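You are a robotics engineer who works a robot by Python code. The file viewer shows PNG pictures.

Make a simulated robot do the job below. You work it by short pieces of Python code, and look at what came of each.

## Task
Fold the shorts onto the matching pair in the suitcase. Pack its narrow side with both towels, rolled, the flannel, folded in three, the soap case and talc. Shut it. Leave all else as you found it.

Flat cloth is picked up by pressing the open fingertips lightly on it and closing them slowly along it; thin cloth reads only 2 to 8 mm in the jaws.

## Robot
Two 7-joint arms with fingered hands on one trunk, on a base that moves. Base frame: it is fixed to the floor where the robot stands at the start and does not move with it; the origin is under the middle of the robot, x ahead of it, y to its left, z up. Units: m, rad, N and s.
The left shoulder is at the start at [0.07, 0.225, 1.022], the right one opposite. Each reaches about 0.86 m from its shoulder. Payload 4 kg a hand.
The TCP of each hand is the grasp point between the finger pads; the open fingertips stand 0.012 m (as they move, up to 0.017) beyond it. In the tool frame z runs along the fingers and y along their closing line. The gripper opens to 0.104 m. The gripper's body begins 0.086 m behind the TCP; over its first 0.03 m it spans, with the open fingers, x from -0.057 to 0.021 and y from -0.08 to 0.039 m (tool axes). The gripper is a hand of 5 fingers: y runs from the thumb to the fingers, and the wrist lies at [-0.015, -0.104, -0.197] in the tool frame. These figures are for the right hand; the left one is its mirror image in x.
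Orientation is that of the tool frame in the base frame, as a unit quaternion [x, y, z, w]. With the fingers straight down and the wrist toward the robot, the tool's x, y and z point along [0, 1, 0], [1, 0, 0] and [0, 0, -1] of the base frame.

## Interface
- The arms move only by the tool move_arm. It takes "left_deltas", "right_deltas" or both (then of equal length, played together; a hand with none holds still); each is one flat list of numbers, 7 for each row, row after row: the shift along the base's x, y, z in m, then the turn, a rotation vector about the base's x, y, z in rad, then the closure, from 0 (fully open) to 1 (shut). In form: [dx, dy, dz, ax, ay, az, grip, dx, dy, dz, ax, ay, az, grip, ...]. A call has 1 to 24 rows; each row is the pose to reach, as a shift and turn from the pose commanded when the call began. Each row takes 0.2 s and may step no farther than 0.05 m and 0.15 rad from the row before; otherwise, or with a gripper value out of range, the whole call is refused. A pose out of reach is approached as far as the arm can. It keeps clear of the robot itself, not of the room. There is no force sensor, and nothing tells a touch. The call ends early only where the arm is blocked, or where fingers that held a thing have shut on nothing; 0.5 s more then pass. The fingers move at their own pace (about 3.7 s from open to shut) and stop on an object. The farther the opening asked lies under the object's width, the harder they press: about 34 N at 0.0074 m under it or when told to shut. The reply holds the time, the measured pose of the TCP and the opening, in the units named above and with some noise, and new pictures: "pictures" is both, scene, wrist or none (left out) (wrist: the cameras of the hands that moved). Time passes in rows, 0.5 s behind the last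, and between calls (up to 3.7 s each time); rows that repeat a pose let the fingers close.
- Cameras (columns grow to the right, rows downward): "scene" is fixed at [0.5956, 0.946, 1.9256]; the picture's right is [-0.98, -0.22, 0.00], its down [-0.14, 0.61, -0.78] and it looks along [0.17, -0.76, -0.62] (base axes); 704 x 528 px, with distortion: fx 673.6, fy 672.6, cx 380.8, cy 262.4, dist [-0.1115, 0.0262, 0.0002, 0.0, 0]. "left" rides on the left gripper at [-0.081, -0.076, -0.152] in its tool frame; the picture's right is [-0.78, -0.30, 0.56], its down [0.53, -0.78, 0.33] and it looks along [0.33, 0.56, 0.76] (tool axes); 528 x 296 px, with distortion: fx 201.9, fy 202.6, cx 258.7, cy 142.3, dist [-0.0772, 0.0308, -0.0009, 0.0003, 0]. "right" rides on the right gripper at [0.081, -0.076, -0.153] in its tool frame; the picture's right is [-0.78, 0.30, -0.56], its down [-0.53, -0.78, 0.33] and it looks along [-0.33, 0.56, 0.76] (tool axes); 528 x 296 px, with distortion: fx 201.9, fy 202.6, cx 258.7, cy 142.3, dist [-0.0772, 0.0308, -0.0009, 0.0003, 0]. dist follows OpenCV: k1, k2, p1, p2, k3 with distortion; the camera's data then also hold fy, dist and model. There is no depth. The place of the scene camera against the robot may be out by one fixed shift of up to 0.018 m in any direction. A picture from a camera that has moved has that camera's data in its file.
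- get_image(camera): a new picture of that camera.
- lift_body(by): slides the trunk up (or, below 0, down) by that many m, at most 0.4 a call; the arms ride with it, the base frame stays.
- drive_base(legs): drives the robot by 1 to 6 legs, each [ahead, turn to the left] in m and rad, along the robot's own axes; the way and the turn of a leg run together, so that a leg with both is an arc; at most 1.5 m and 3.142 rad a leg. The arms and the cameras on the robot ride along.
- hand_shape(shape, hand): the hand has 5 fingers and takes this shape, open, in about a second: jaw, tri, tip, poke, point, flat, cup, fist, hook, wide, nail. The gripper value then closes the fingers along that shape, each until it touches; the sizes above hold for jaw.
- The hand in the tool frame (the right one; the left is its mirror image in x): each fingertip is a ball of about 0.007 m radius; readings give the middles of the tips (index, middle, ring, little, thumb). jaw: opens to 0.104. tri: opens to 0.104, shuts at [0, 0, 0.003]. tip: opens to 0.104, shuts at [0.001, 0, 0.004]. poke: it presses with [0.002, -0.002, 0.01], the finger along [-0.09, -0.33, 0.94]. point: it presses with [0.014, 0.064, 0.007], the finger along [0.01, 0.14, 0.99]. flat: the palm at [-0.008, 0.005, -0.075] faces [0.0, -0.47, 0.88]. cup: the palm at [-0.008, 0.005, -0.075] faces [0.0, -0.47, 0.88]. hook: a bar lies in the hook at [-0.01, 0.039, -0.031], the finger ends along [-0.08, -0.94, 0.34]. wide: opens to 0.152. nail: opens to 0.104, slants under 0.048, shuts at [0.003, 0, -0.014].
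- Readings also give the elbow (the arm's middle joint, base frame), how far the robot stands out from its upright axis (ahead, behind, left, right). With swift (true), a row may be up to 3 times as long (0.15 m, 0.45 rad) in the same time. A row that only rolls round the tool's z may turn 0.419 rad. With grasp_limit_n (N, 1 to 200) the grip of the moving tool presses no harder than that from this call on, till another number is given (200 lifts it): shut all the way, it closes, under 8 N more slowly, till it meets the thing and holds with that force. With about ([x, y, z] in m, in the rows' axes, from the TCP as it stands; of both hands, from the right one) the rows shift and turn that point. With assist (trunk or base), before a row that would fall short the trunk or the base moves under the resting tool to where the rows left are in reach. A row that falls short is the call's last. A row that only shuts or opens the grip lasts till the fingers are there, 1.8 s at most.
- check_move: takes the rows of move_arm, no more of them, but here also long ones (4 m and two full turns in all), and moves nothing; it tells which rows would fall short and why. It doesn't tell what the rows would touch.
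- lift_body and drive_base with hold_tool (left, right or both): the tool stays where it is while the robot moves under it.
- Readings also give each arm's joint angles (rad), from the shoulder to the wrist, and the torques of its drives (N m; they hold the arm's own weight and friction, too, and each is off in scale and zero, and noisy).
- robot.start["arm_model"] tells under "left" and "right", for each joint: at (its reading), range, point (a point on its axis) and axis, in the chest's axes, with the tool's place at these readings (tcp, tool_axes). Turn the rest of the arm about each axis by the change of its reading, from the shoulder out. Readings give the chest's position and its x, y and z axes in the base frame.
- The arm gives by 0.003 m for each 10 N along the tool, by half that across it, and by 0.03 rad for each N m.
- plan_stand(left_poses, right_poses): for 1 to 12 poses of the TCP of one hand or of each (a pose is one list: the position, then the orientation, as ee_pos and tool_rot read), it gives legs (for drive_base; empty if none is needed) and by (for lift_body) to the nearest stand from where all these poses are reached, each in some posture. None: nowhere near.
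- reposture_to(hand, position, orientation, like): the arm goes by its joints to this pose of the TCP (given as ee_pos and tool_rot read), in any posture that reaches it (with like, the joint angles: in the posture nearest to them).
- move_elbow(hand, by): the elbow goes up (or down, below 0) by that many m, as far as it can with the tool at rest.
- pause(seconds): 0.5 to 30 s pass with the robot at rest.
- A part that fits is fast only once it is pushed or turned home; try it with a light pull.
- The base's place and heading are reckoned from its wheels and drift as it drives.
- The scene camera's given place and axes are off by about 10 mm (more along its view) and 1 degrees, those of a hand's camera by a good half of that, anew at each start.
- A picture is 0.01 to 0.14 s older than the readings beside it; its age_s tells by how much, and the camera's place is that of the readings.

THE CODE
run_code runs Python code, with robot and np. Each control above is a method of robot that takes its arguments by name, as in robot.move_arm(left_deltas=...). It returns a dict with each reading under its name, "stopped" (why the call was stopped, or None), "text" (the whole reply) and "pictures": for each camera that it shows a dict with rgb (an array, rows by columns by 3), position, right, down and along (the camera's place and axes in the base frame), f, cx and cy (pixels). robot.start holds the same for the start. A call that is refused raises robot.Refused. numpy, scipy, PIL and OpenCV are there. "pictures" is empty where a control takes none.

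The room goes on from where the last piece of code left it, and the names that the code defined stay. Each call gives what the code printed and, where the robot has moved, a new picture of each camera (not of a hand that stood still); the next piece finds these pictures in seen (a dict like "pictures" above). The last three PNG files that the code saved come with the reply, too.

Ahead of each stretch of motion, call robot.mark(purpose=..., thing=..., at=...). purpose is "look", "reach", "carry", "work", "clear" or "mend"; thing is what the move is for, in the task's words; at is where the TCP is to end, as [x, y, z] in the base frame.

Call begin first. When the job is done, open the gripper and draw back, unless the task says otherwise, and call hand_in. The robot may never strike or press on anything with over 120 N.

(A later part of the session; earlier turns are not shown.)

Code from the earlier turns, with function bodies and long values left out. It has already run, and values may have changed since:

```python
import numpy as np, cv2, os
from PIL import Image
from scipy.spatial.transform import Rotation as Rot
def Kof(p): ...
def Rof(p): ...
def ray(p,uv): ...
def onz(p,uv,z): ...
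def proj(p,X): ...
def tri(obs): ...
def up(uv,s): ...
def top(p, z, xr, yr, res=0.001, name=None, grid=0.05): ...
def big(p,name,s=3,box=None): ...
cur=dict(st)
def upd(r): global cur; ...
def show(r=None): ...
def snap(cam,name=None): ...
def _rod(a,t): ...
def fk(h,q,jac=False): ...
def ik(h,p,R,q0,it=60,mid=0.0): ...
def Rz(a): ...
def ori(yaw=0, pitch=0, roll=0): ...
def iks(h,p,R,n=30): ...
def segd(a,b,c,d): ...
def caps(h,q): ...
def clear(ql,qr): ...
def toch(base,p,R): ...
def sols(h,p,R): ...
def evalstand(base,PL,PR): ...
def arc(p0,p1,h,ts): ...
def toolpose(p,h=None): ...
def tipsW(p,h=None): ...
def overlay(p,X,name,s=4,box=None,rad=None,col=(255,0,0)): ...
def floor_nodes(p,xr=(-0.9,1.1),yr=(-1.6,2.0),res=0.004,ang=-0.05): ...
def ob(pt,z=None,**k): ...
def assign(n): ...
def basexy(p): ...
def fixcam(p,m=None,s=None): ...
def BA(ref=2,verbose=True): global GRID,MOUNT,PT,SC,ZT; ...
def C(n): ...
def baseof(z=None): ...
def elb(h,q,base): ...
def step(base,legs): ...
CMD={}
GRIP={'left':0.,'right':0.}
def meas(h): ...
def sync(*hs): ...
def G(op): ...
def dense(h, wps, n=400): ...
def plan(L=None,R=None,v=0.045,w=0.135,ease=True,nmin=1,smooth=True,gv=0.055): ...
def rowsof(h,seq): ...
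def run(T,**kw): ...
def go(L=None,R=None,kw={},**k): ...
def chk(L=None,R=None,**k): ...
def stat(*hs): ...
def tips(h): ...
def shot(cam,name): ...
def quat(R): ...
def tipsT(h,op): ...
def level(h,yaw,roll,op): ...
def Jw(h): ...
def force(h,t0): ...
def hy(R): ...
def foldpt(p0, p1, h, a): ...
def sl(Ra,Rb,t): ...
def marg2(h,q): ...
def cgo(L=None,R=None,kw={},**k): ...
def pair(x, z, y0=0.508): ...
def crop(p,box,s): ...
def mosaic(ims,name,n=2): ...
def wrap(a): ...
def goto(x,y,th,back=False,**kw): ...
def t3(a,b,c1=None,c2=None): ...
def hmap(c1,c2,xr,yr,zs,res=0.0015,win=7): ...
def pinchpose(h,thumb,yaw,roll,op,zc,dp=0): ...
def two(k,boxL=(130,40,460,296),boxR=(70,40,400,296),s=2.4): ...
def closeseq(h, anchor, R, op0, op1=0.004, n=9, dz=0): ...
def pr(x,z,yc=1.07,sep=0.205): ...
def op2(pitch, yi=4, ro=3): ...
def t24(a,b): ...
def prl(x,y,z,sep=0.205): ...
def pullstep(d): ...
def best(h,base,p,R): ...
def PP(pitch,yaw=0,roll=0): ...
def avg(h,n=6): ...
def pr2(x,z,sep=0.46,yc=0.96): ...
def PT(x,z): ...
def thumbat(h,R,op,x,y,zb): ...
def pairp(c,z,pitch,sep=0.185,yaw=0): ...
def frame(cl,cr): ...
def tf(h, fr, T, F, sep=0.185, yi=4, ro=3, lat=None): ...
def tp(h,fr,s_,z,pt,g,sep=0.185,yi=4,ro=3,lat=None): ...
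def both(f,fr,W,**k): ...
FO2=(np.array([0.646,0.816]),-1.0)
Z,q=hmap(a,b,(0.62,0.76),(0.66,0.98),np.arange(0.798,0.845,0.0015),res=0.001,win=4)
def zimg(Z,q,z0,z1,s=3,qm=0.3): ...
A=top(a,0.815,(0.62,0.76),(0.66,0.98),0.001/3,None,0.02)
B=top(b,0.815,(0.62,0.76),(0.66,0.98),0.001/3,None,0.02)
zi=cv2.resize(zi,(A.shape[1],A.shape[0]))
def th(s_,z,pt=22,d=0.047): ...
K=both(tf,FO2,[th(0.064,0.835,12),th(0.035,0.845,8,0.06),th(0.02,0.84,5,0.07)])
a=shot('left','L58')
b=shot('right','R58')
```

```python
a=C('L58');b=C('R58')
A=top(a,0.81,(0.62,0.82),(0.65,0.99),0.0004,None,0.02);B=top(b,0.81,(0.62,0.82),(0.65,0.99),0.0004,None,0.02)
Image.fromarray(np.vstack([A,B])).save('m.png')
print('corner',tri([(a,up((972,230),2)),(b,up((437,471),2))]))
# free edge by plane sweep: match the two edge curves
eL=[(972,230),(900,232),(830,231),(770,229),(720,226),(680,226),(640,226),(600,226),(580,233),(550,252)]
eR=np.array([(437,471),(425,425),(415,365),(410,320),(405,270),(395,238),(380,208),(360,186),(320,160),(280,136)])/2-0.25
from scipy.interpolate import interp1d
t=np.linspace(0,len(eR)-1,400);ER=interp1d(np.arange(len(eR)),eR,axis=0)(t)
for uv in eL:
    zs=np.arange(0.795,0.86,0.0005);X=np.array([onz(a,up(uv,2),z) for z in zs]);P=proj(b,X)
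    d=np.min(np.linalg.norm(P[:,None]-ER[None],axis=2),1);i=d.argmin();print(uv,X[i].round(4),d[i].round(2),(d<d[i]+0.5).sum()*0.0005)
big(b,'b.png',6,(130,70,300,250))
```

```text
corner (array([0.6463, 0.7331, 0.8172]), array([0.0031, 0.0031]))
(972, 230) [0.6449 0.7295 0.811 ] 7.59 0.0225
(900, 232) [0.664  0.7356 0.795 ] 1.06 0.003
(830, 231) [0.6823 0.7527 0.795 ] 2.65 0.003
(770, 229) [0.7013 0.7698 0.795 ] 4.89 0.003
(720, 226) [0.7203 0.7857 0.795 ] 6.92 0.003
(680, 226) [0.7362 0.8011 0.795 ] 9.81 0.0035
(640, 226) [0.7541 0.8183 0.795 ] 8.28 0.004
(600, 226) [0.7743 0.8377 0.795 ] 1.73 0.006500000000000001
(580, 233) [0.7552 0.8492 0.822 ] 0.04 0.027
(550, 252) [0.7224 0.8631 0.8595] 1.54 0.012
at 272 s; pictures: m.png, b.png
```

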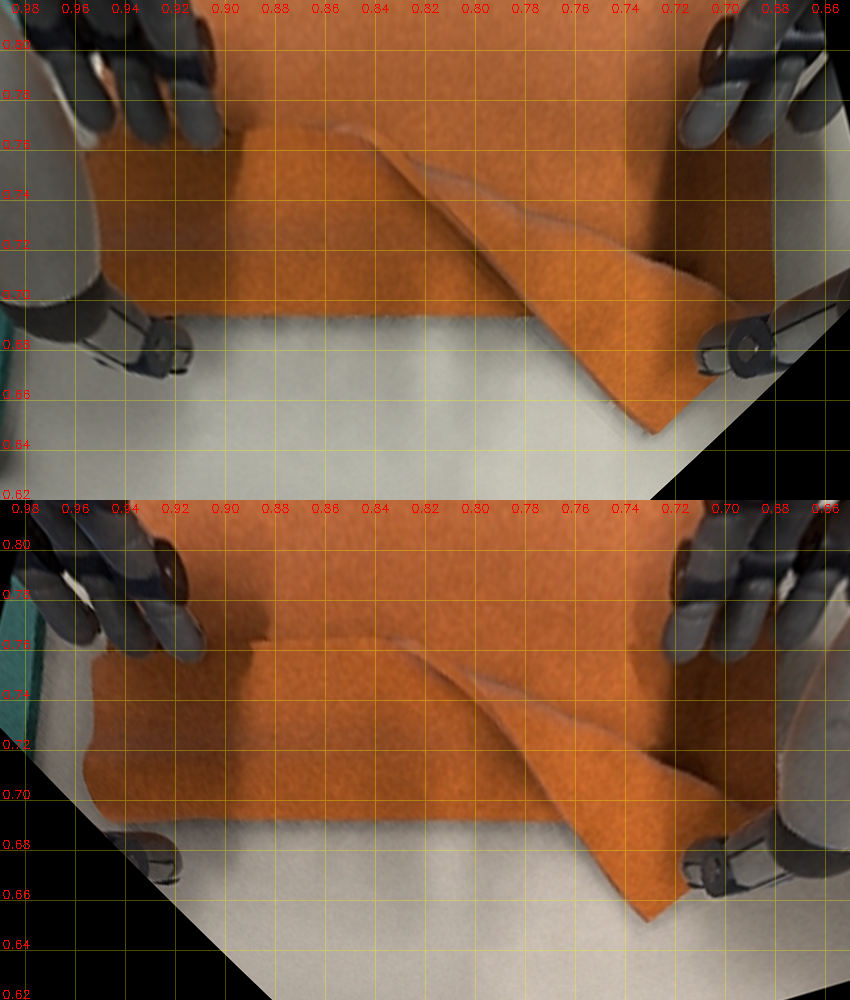

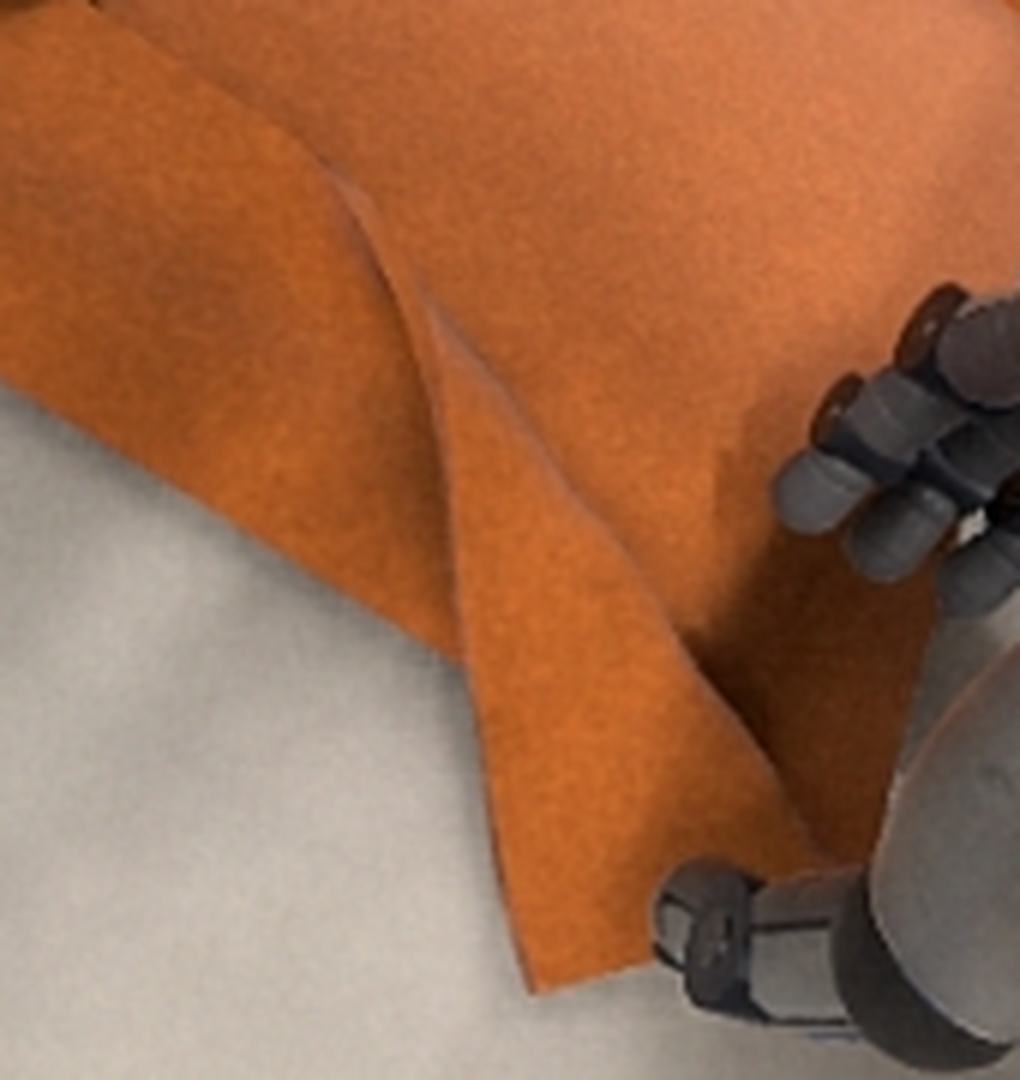

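```python
F0=(np.array([0.0,0.0]),0.0)
def r1(T,F,y): return tf('right',F0,T,F,lat=y,yi=2,ro=1)
robot.mark(purpose='mend',thing='orange towel corner',at=[0.75,0.71,0.83])
cgo(R=[r1((0.664,0.822),(0.702,0.836),0.725),r1((0.664,0.809),(0.702,0.822),0.725),r1((0.646,0.8085),(0.685,0.816),0.719),r1((0.644,0.8078),(0.684,0.8078),0.718)],v=0.012,gv=0.07)
stat('right')
b=shot('right','R59');a=shot('left','L59')
mosaic([crop(a,(330,20,528,170),4),crop(b,(160,120,358,270),4)],'m.png')
```

```text
STOP stopped in row 10 (right hand): the held thing left the tool; the commanded pose is now the measured one {'right': np.float64(0.00279334439915014)} time: 274.5
left_ee_pos: [0.7004, 0.9049, 0.8476]
left_tool_rot: [0.737, 0.673, 0.018, 0.053]
left_opening: 0.0544
left_shape: jaw
left_fingertips: [[-0.0067, 0.0346, 0.0037], [0.0115, 0.0352, 0.0038], [0.0289, 0.035, 0.0006], [0.0435, 0.0384, -0.0117], [0.0002, -0.0363, 0.0035]]
left_joint angles: [1.016, 0.251, -1.855, 1.775, 0.175, -1.412, 1.843]
left_joint torques: [14.28, -1.99, 6.49, 3.12, -0.62, -0.05, 0.12]
left_elbow: [0.617, 1.234, 1.122]
right_ee_pos: [0.6626, 0.719, 0.8136]
right_tool_rot: [0.696, 0.718, 0.019, 0.004]
right_opening: 0.0274
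right_shape: jaw
right_fingertips: [[0.005
right pos [0.6626 0.719  0.8136] err [0. 0. 0.] rot [0. 0. 0.] open 0.0274 q [0.557, 1.021, -1.398, 1.998, 0.047, -0.895, 1.391] tq [6.97, 7.95, 3.25, 4.98, -0.66, 0.13, -0.01] elb [0.396, 0.463, 1.139]
t 274.5 chest [0.2558, 0.9688, 1.2977]
at 274 s; pictures: scene, right, m.png
```

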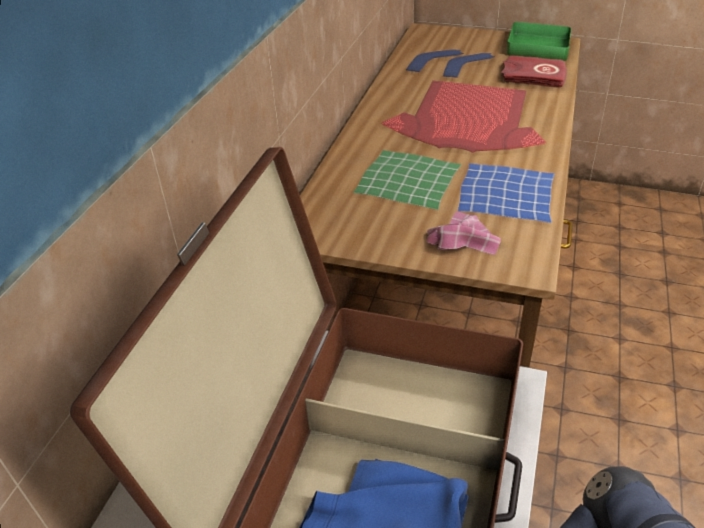

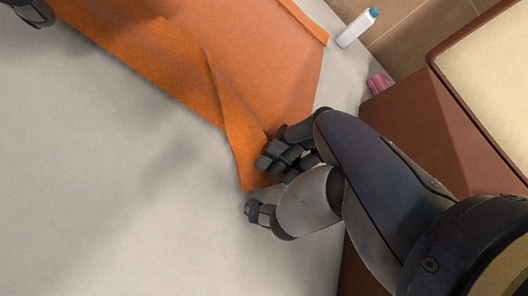

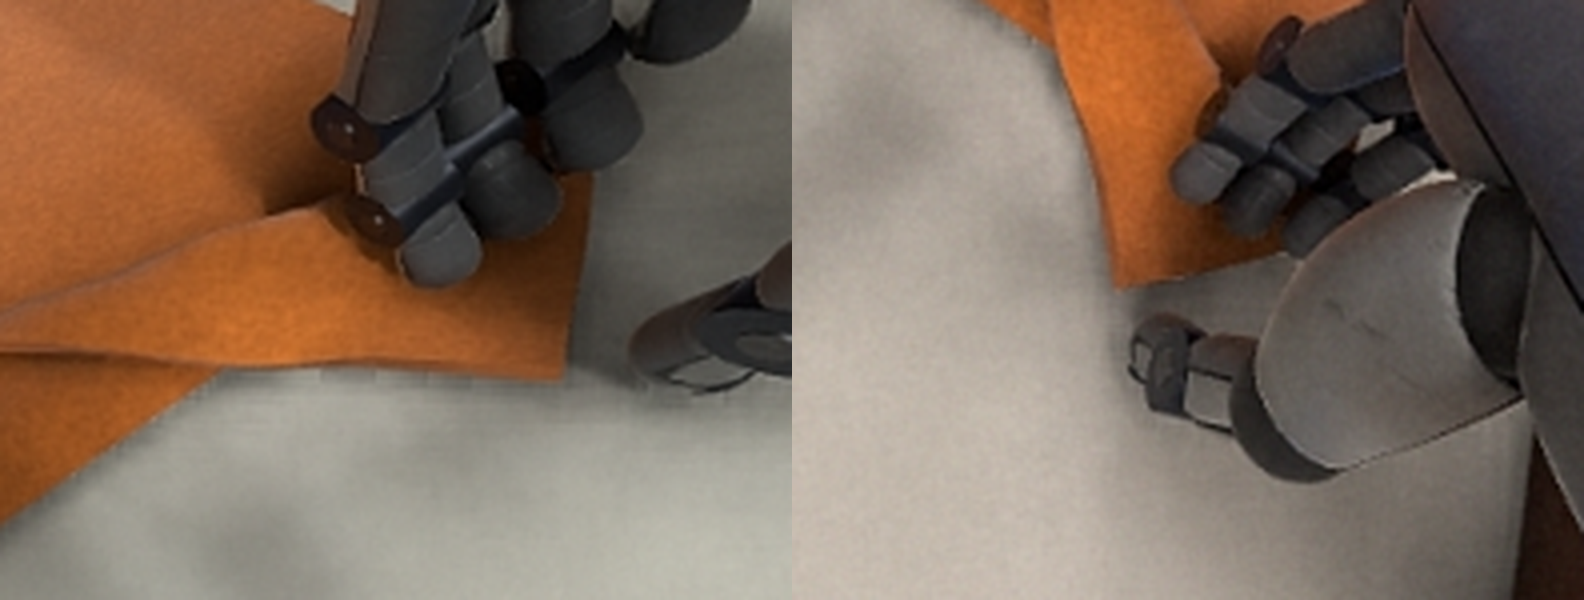

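```python
a=C('L59');b=C('R59')
ua=np.array([566,380])/4+[330,20]-0.4;ub=np.array([1120-792,290])/4+[160,120]-0.4
print(tri([(a,ua),(b,ub)]));print(tips('right'));print(a['position'],b['position'])
for z in(0.802,0.808,0.814):print(onz(a,ua,z),onz(b,ub,z))
```

```text
(array([0.6545, 0.7253, 0.7939]), array([0.0003, 0.0003]))
[[0.6821 0.7256 0.8104]
 [0.6823 0.7088 0.811 ]
 [0.6849 0.6916 0.8128]
 [0.6863 0.678  0.8257]
 [0.6401 0.7184 0.8106]]
[0.5888 0.836  0.9993] [0.5801 0.7938 0.9673]
[0.6522 0.7294 0.802 ] [0.6507 0.7287 0.802 ]
[0.6502 0.7327 0.808 ] [0.6481 0.7311 0.808 ]
[0.6483 0.7359 0.814 ] [0.6456 0.7335 0.814 ]
at 274 s; pictures: none, as the robot has not moved
```

```python
GRIP['right']=G(0.0266)
go(R=[r1((0.641,0.816),(0.682,0.8085),0.719)],v=0.01)
go(R=[r1((0.620,0.816),(0.661,0.8085),0.716)],v=0.008)
go(R=[r1((0.624,0.826),(0.665,0.823),0.718),r1((0.643,0.824),(0.684,0.824),0.722)],v=0.015)
b=shot('right','R60');a=shot('left','L60')
mosaic([crop(a,(330,20,528,170),4),crop(b,(160,120,358,270),4)],'m.png')
top(b,0.804,(0.60,0.76),(0.64,0.84),0.0003,'a.png',0.02);print(tips('right'))
```

```text
[[0.6846 0.7287 0.8234]
 [0.6847 0.7123 0.8235]
 [0.686  0.6951 0.8264]
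 [0.6875 0.6816 0.8393]
 [0.642  0.7222 0.8228]]
at 278 s; pictures: scene, right, m.png, a.png
```

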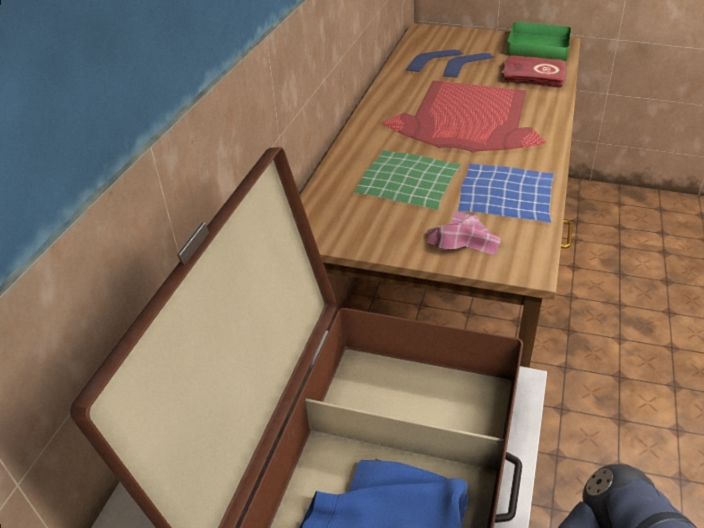

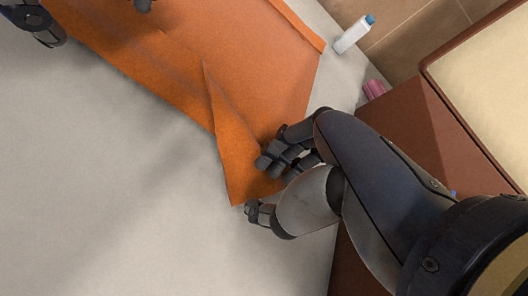

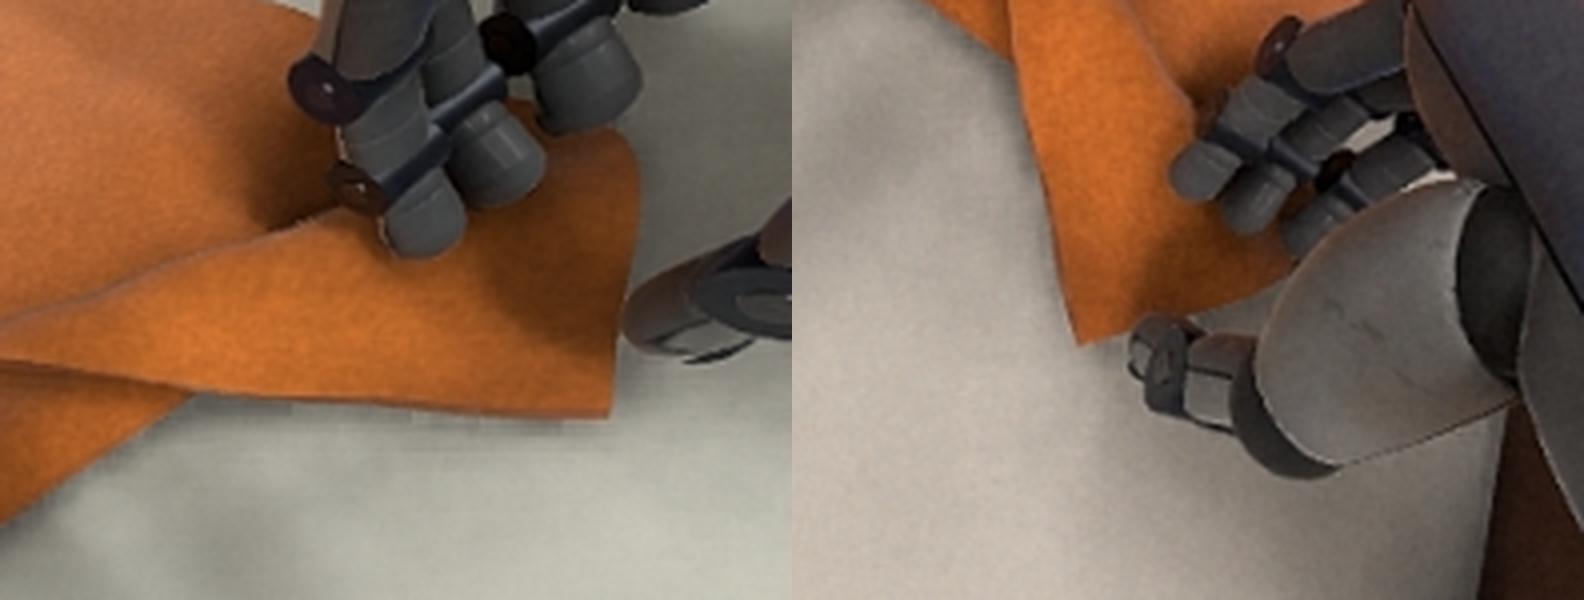

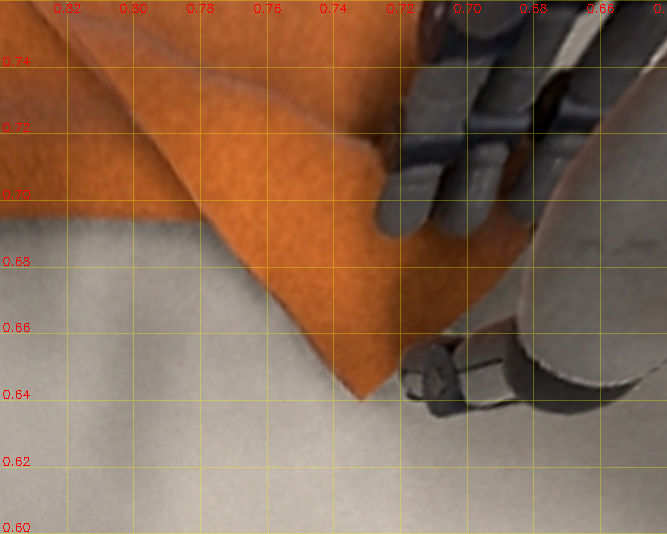

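```python
go(R=[r1((0.648,0.818),(0.687,0.819),0.731),r1((0.648,0.807),(0.687,0.8075),0.731)],v=0.008)
print(tips('right'))
go(R=[(None,None,1.0)],gv=0.04,kw=dict(grasp_limit_n=14))
print(cur['right_opening'])
go(R=[tp('right',F0,0.678,0.845,-10,1.0,lat=0.73,yi=2,ro=1)],v=0.015)
stat('right')
b=shot('right','R61');a=shot('left','L61')
mosaic([crop(a,(330,0,528,150),4),crop(b,(160,120,358,270),4)],'m.png')
```

```text
[[0.6877 0.7394 0.8111]
 [0.6881 0.7222 0.8112]
 [0.6892 0.7049 0.8141]
 [0.6913 0.6901 0.8268]
 [0.6487 0.7313 0.8102]]
0.0074
STOP stopped in row 4 (right hand): the held thing left the tool; the commanded pose is now the measured one {'right': np.float64(0.0009643650760991892)} time: 282.7
left_ee_pos: [0.7011, 0.9049, 0.8474]
left_tool_rot: [0.737, 0.673, 0.018, 0.053]
left_opening: 0.0544
left_shape: jaw
left_fingertips: [[-0.0067, 0.0346, 0.0037], [0.0115, 0.0352, 0.0038], [0.0289, 0.035, 0.0006], [0.0435, 0.0384, -0.0117], [0.0002, -0.0363, 0.0035]]
left_joint angles: [1.016, 0.251, -1.857, 1.775, 0.175, -1.41, 1.843]
left_joint torques: [14.24, -2.37, 6.31, 3.13, -0.55, -0.04, 0.14]
left_elbow: [0.617, 1.234, 1.123]
right_ee_pos: [0.6788, 0.7298, 0.8445]
right_tool_rot: [0.693, 0.716, -0.054, -0.069]
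right_opening: 0.0
right_shape: jaw
right_fingertips: [[0.0061
right pos [0.6788 0.7298 0.8445] err [0. 0. 0.] rot [0. 0. 0.] open 0.0 q [0.759, 0.97, -1.403, 1.977, 0.51, -1.033, 1.143] tq [9.48, 5.41, 4.16, 4.78, -0.56, 0.16, -0.06] elb [0.436, 0.47, 1.154]
t 282.7 chest [0.2567, 0.9688, 1.2981]
at 283 s; pictures: scene, right, m.png
```

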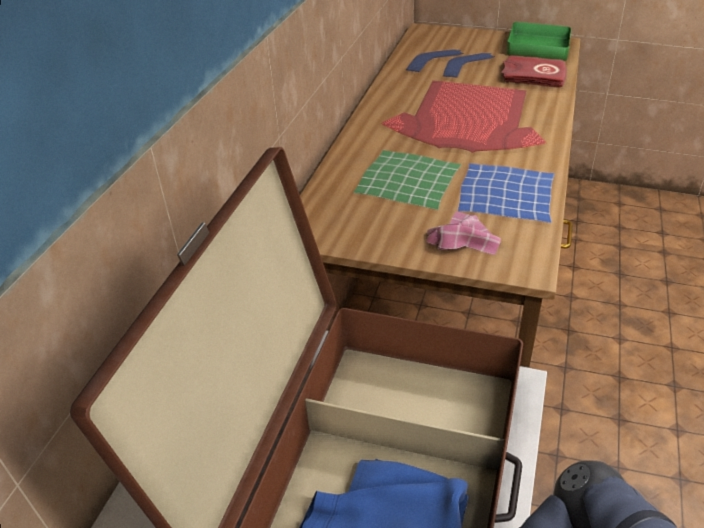

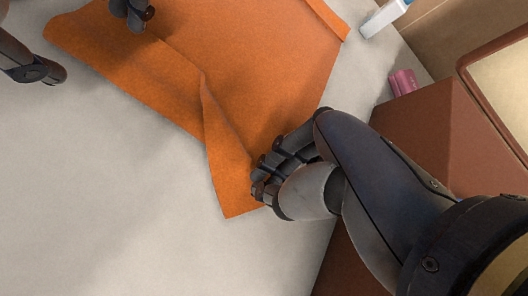

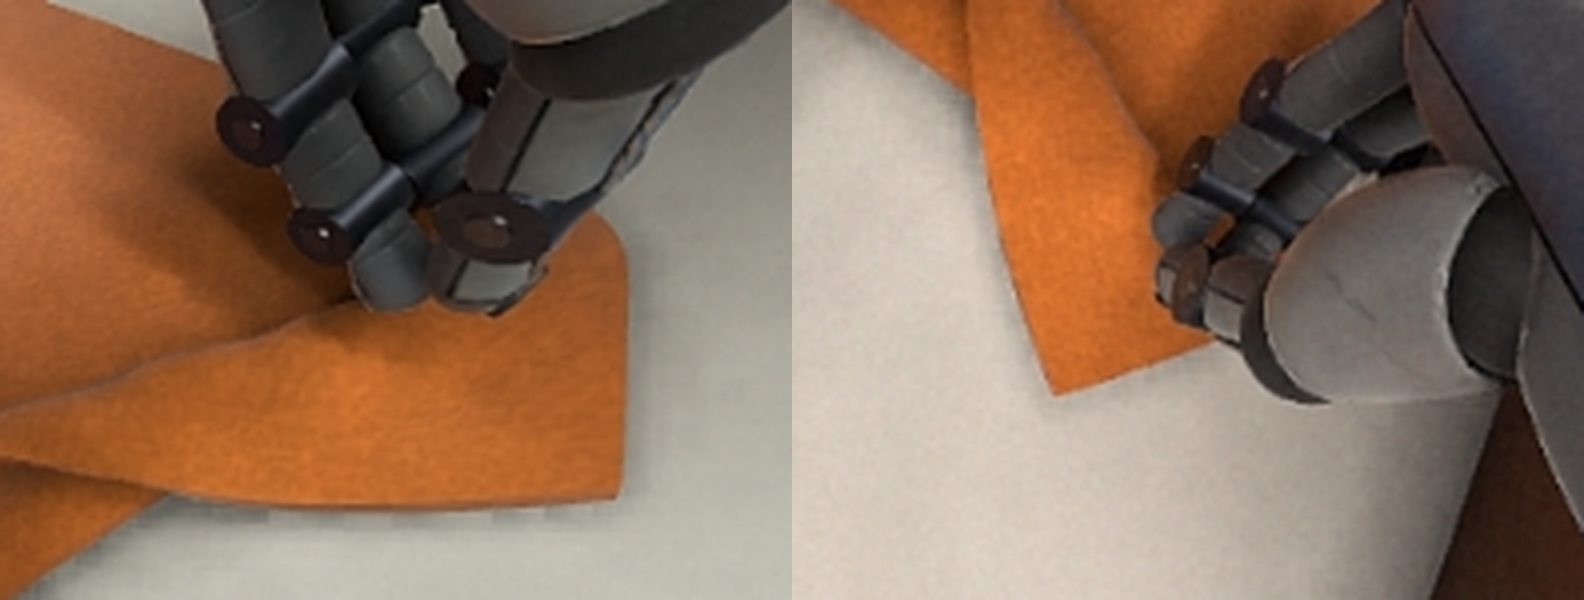

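```python
a=C('L61');b=C('R61')
A=top(a,0.81,(0.62,0.80),(0.66,0.88),0.0004,None,0.02);B=top(b,0.81,(0.62,0.80),(0.66,0.88),0.0004,None,0.02)
Image.fromarray(np.hstack([A,B])).save('m.png');print(a['position'],b['position'])
big(a,'a.png',8,(290,60,500,160))
```

```text
[0.5895 0.836  0.9991] [0.6294 0.805  1.0115]
at 283 s; pictures: m.png, a.png
```

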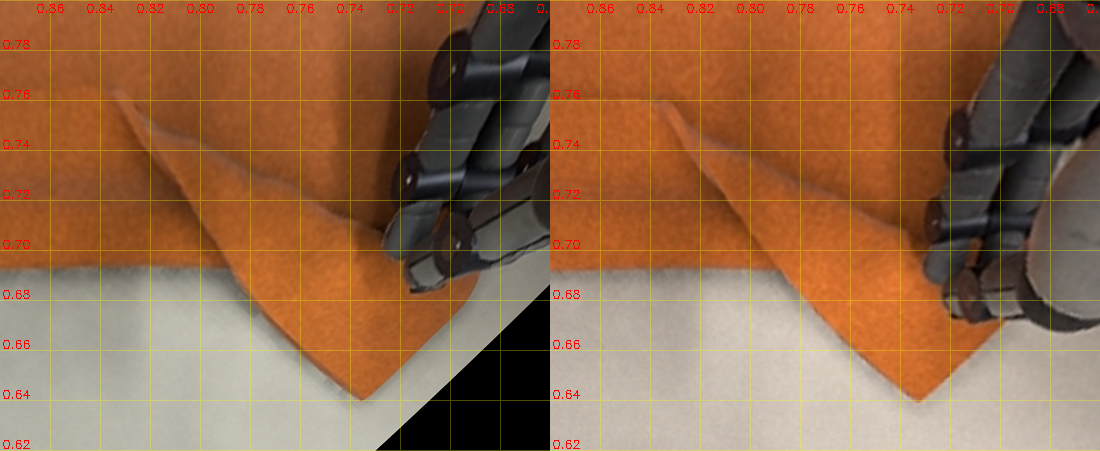

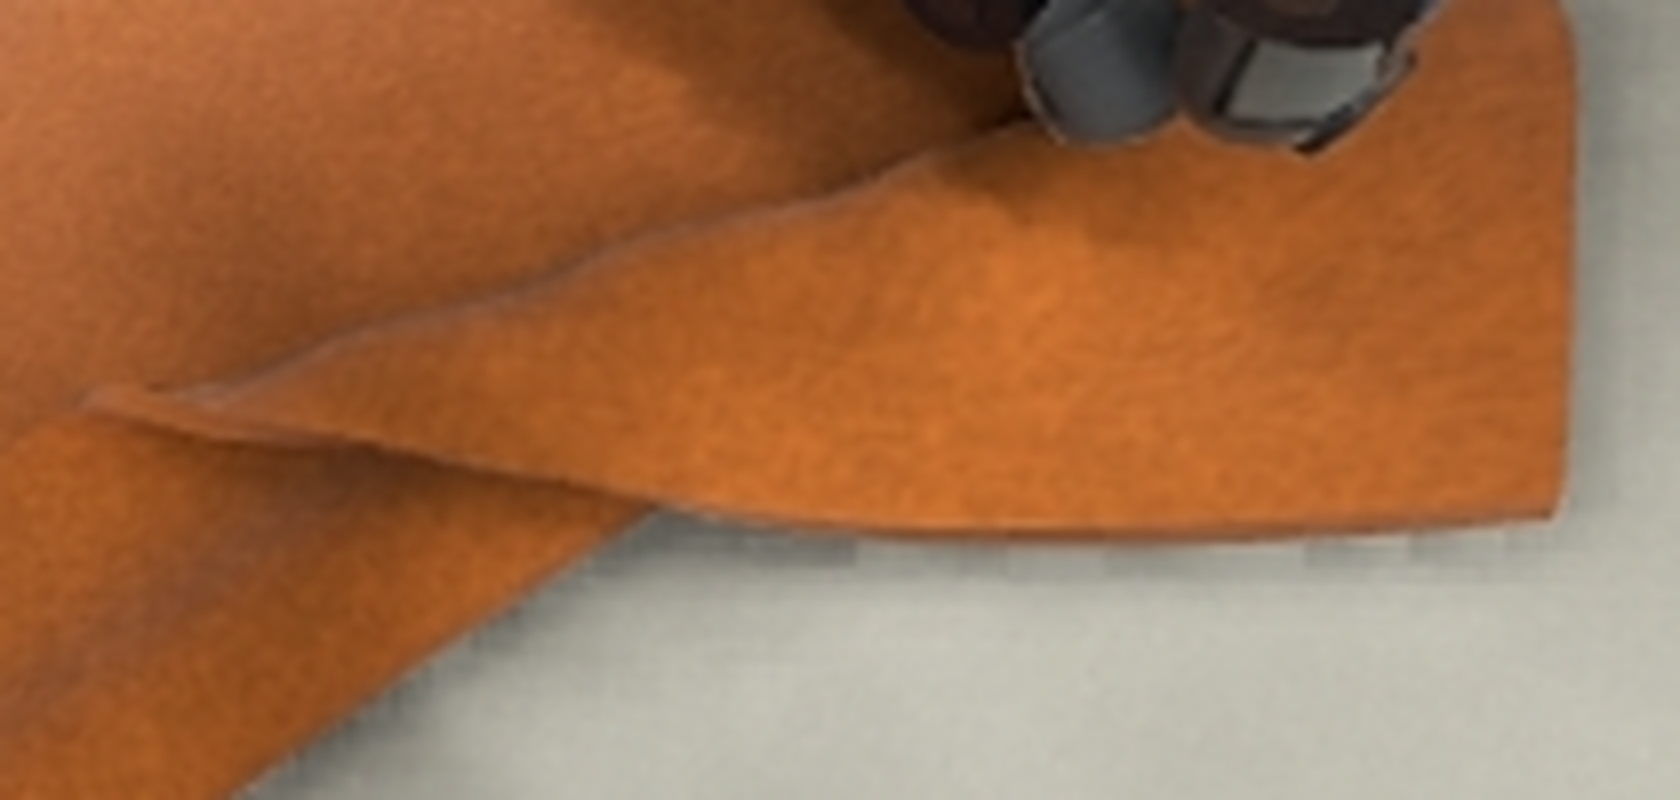

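```python
op=0.034
pC,RC=pinchpose('right',(0.674,0.712),90,-8,op,0.804)
print(pC,tipsT('right',op)@RC.T+pC)
ok=cgo(R=[(pC+[0,0,0.02],RC,G(op)),(pC+[0,0,0.006],RC,G(op))],v=0.03,w=0.14,gv=0.07)
stat('right')
b=shot('right','R62');a=shot('left','L62')
mosaic([crop(a,(330,0,528,150),4),crop(b,(160,120,358,270),4)],'m.png')
```

```text
[0.6735 0.7361 0.8147] [[0.6679 0.7604 0.811 ]
 [0.6848 0.7604 0.8133]
 [0.7001 0.7602 0.8195]
 [0.7132 0.7627 0.8336]
 [0.674  0.712  0.811 ]]
right pos [0.6738 0.736  0.821 ] err [ 0.3 -0.1  0.3] rot [0.002 0.001 0.003] open 0.0349 q [0.988, 0.988, -1.695, 1.639, 1.981, -0.585, -1.501] tq [10.8, 4.82, 4.03, 3.79, 0.49, 0.04, 0.07] elb [0.458, 0.465, 1.187]
t 285.8 chest [0.2566, 0.9687, 1.298]
at 286 s; pictures: scene, right, m.png
```

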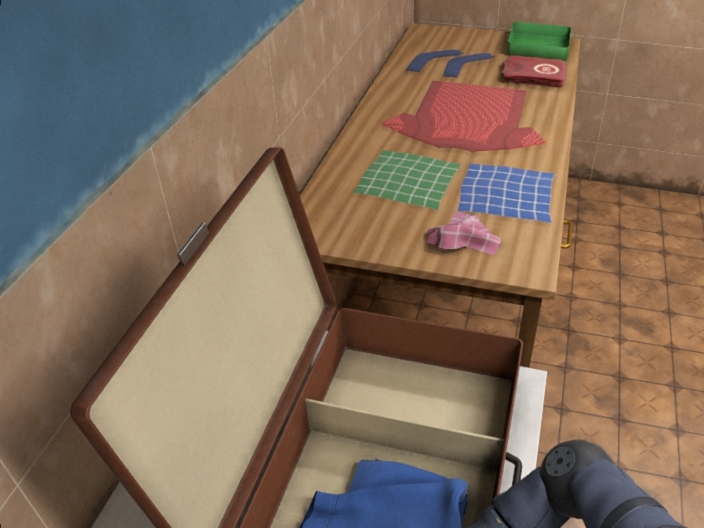

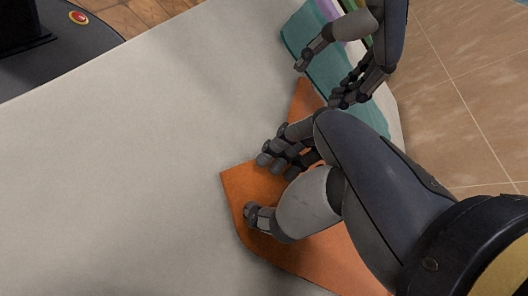

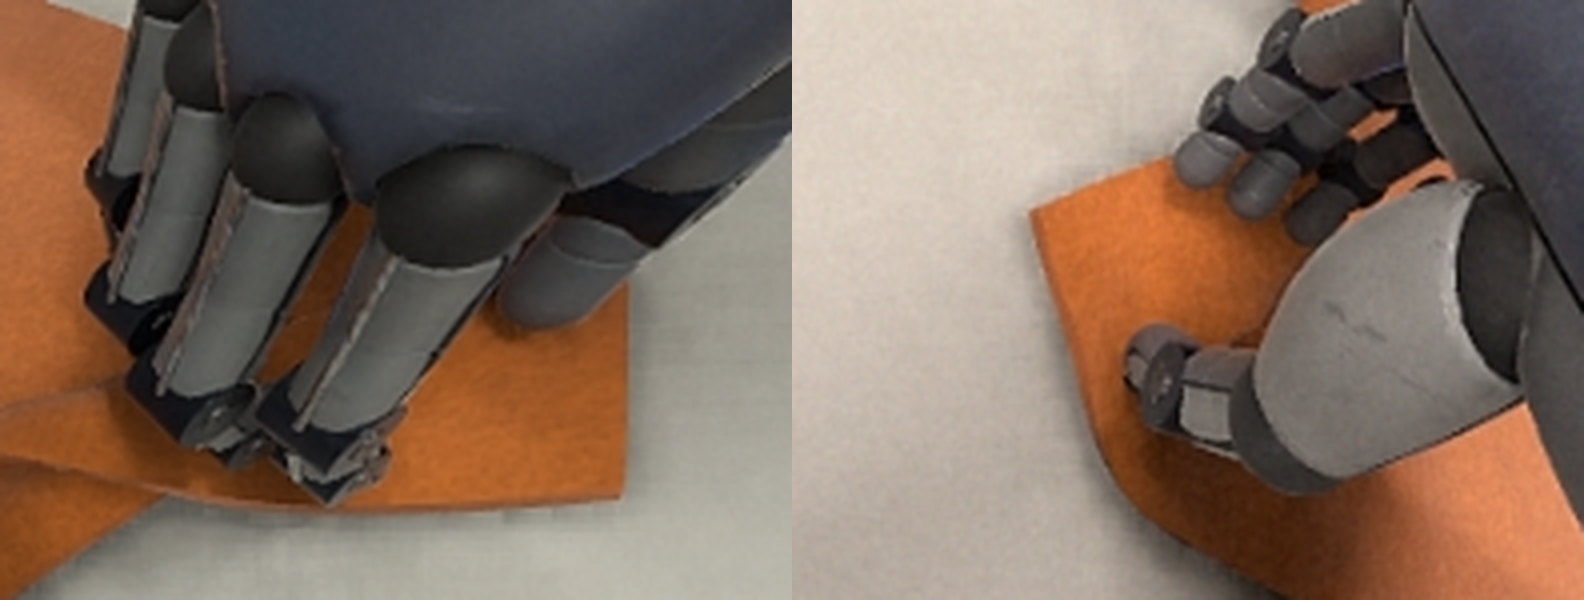

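```python
go(R=[(pC+[0,0,-0.0035],RC,G(op))],v=0.008)
go(R=[(None,None,1.0)],gv=0.04,kw=dict(grasp_limit_n=14))
print(cur['right_opening'])
def tiltf(R,deg): return Rot.from_rotvec(np.array([0,1.,0])*np.radians(deg)).as_matrix()@R
ok=go(R=[(np.array([0.685,0.728,0.85]),ori(82,0,-2),1.0),(np.array([0.715,0.713,0.856]),tiltf(ori(65),12),1.0),(np.array([0.744,0.704,0.832]),tiltf(ori(48),28),1.0)],v=0.018)
stat('right')
b=shot('right','R63');a=shot('left','L63')
mosaic([crop(a,(280,0,478,150),4),crop(b,(160,100,358,250),4)],'m.png')
```

```text
0.0061
STOP stopped in row 5 (right hand): the held thing left the tool; the commanded pose is now the measured one {'right': np.float64(0.05633764283318941)} time: 291.6
left_ee_pos: [0.7011, 0.9048, 0.8472]
left_tool_rot: [0.737, 0.673, 0.018, 0.053]
left_opening: 0.0544
left_shape: jaw
left_fingertips: [[-0.0067, 0.0346, 0.0037], [0.0115, 0.0352, 0.0038], [0.0289, 0.035, 0.0006], [0.0435, 0.0384, -0.0117], [0.0002, -0.0363, 0.0035]]
left_joint angles: [1.016, 0.251, -1.855, 1.775, 0.175, -1.412, 1.843]
left_joint torques: [15.09, -1.78, 6.7, 3.34, -0.55, -0.11, 0.2]
left_elbow: [0.617, 1.234, 1.122]
right_ee_pos: [0.6956, 0.7231, 0.8536]
right_tool_rot: [0.123, 0.992, -0.007, -0.027]
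right_opening: 0.0
right_shape: jaw
right_fingertips: [[0.0053,
right pos [0.6956 0.7231 0.8536] err [0. 0. 0.] rot [0. 0. 0.] open 0.0 q [1.169, 0.97, -1.794, 1.616, 1.965, -0.651, -1.091] tq [11.77, 3.75, 4.56, 3.03, 0.52, 0.23, -0.04] elb [0.479, 0.467, 1.215]
t 291.6 chest [0.2571, 0.9687, 1.2977]
at 292 s; pictures: scene, right, m.png
```

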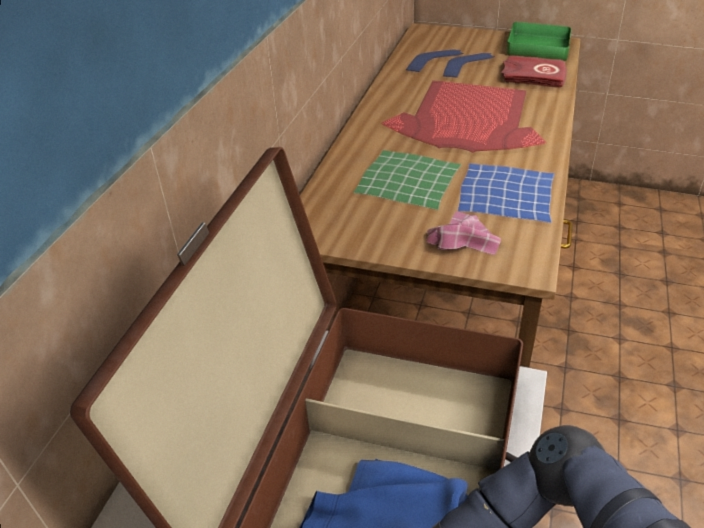

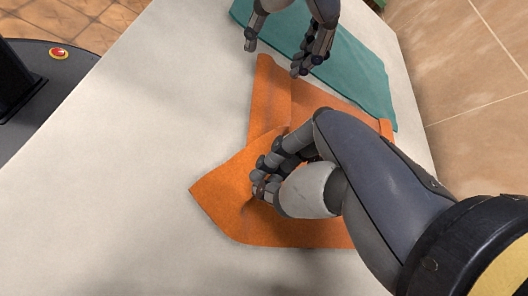

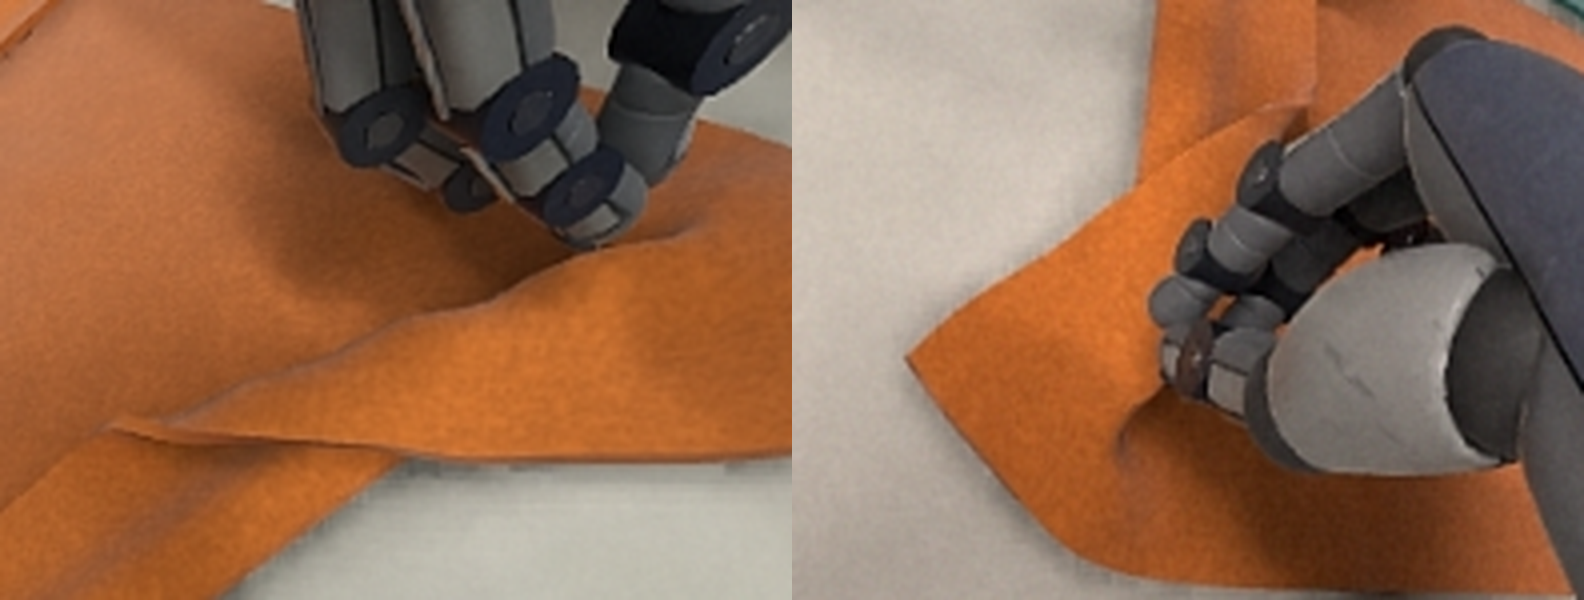

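```python
a=C('L63');b=C('R63')
A=top(a,0.805,(0.60,0.80),(0.64,0.90),0.0004,None,0.02);B=top(b,0.805,(0.60,0.80),(0.64,0.90),0.0004,None,0.02)
Image.fromarray(np.hstack([A,B])).save('m.png');print(a['position'],b['position'])
big(a,'a.png',5,(250,10,528,200));big(b,'b.png',5,(170,40,400,260))
import shutil;print(shutil.which('gcc'),shutil.which('cc'),shutil.which('clang'))
try:
    import numba;print('numba')
except Exception as e: print(e)
```

```text
[0.5897 0.8359 0.9989] [0.6074 0.6707 1.0136]
None None None
No module named 'numba'
at 292 s; pictures: m.png, a.png, b.png
```

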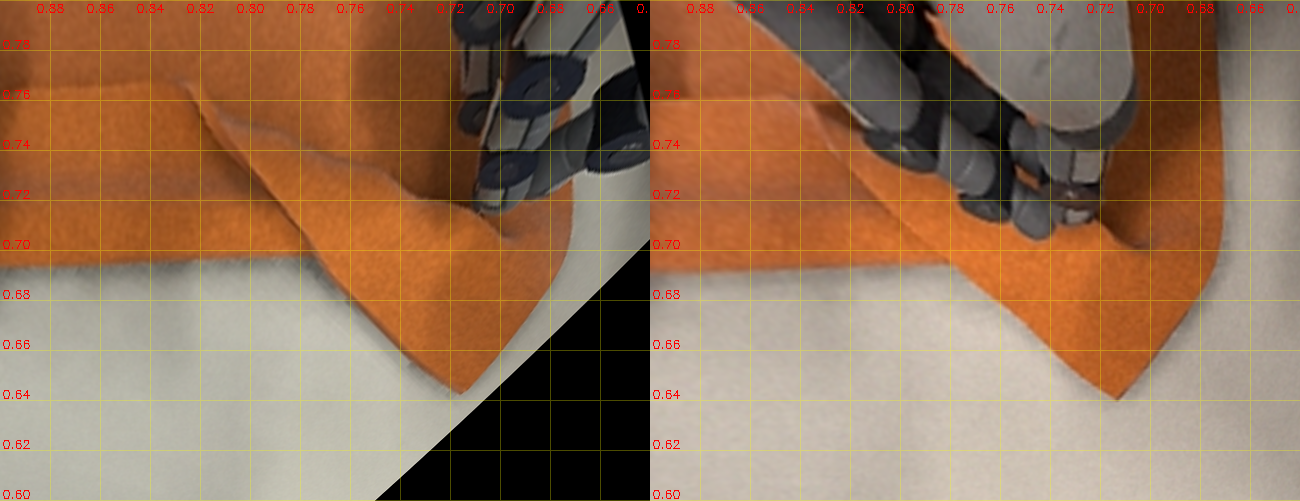

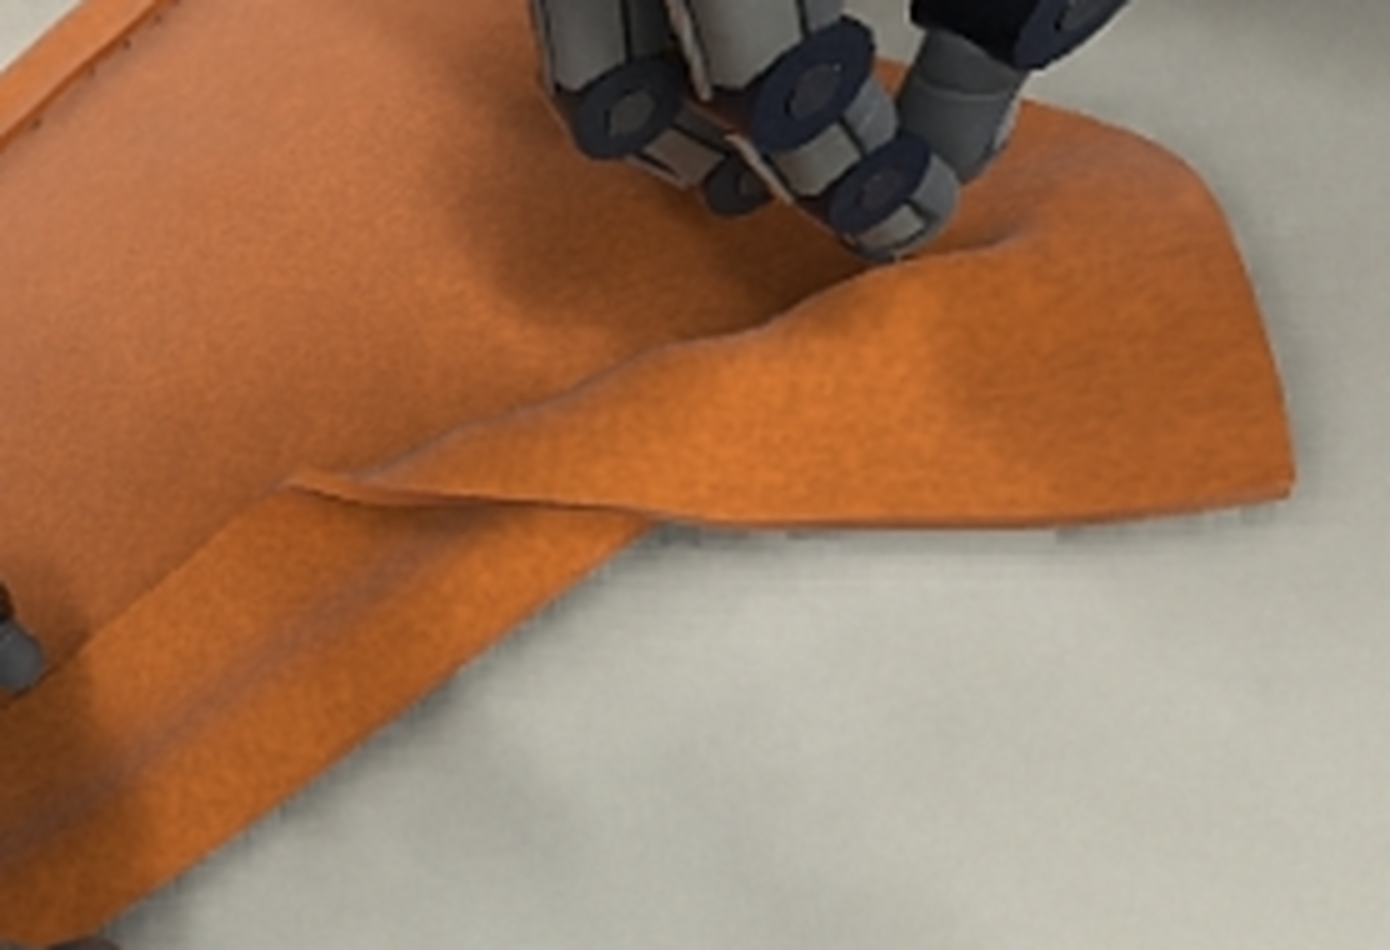

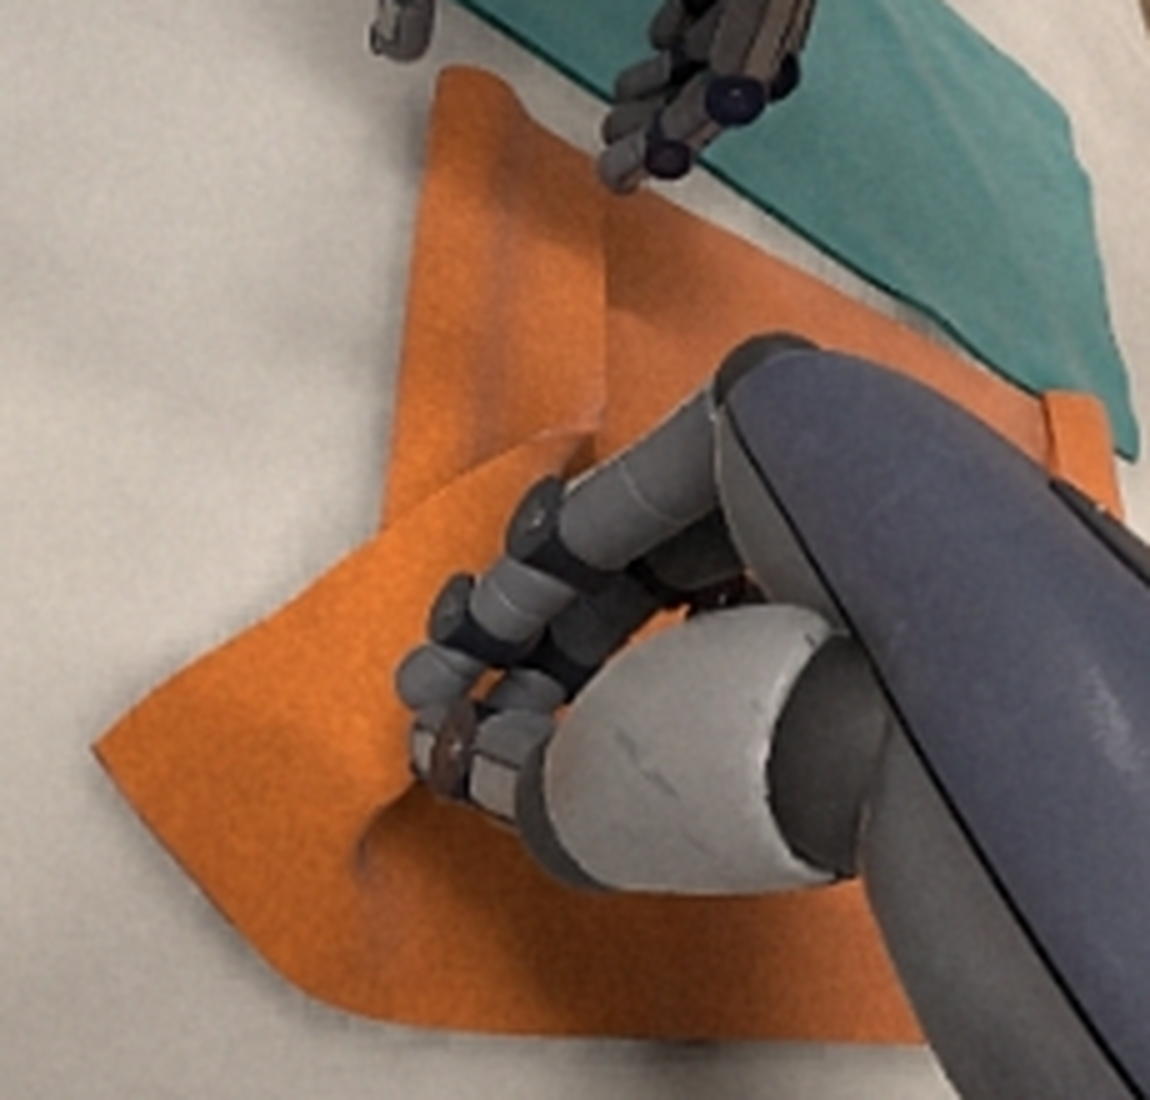

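```python
op=0.05
Rs=ori(-25,28,0)
def thc(h,R,op,x,y,z): return np.array([x,y,z])-R@tipsT(h,op)[4]
w=[thc('right',Rs,op,*v) for v in[(0.680,0.80,0.84),(0.684,0.795,0.821),(0.705,0.778,0.8215),(0.735,0.758,0.826),(0.772,0.738,0.826)]]
pl,Rl=CMD['left']
robot.mark(purpose='mend',thing='orange towel corner',at=[float(v) for v in w[-1]])
ok=cgo(L=[(pl+[0,0.10,0.02],Rl,None),(pl+[0,0.135,0.02],Rl,None),(pl+[0,0.135,0.02],Rl,None)],R=[(np.array([0.69,0.745,0.875]),ori(20,12,0),G(0.03)),(w[0],Rs,G(op)),(w[1],Rs,G(op))],v=0.035,w=0.14,gv=0.07)
b=shot('right','R64');a=shot('left','L64')
mosaic([crop(a,(280,0,528,190),3.2),crop(b,(160,100,408,290),3.2)],'m.png');print(tips('right'))
```

```text
[[0.7385 0.7763 0.8502]
 [0.7311 0.7607 0.8497]
 [0.7218 0.7468 0.8539]
 [0.7129 0.734  0.8656]
 [0.6833 0.7964 0.8202]]
at 295 s; pictures: scene, right, left, m.png
```

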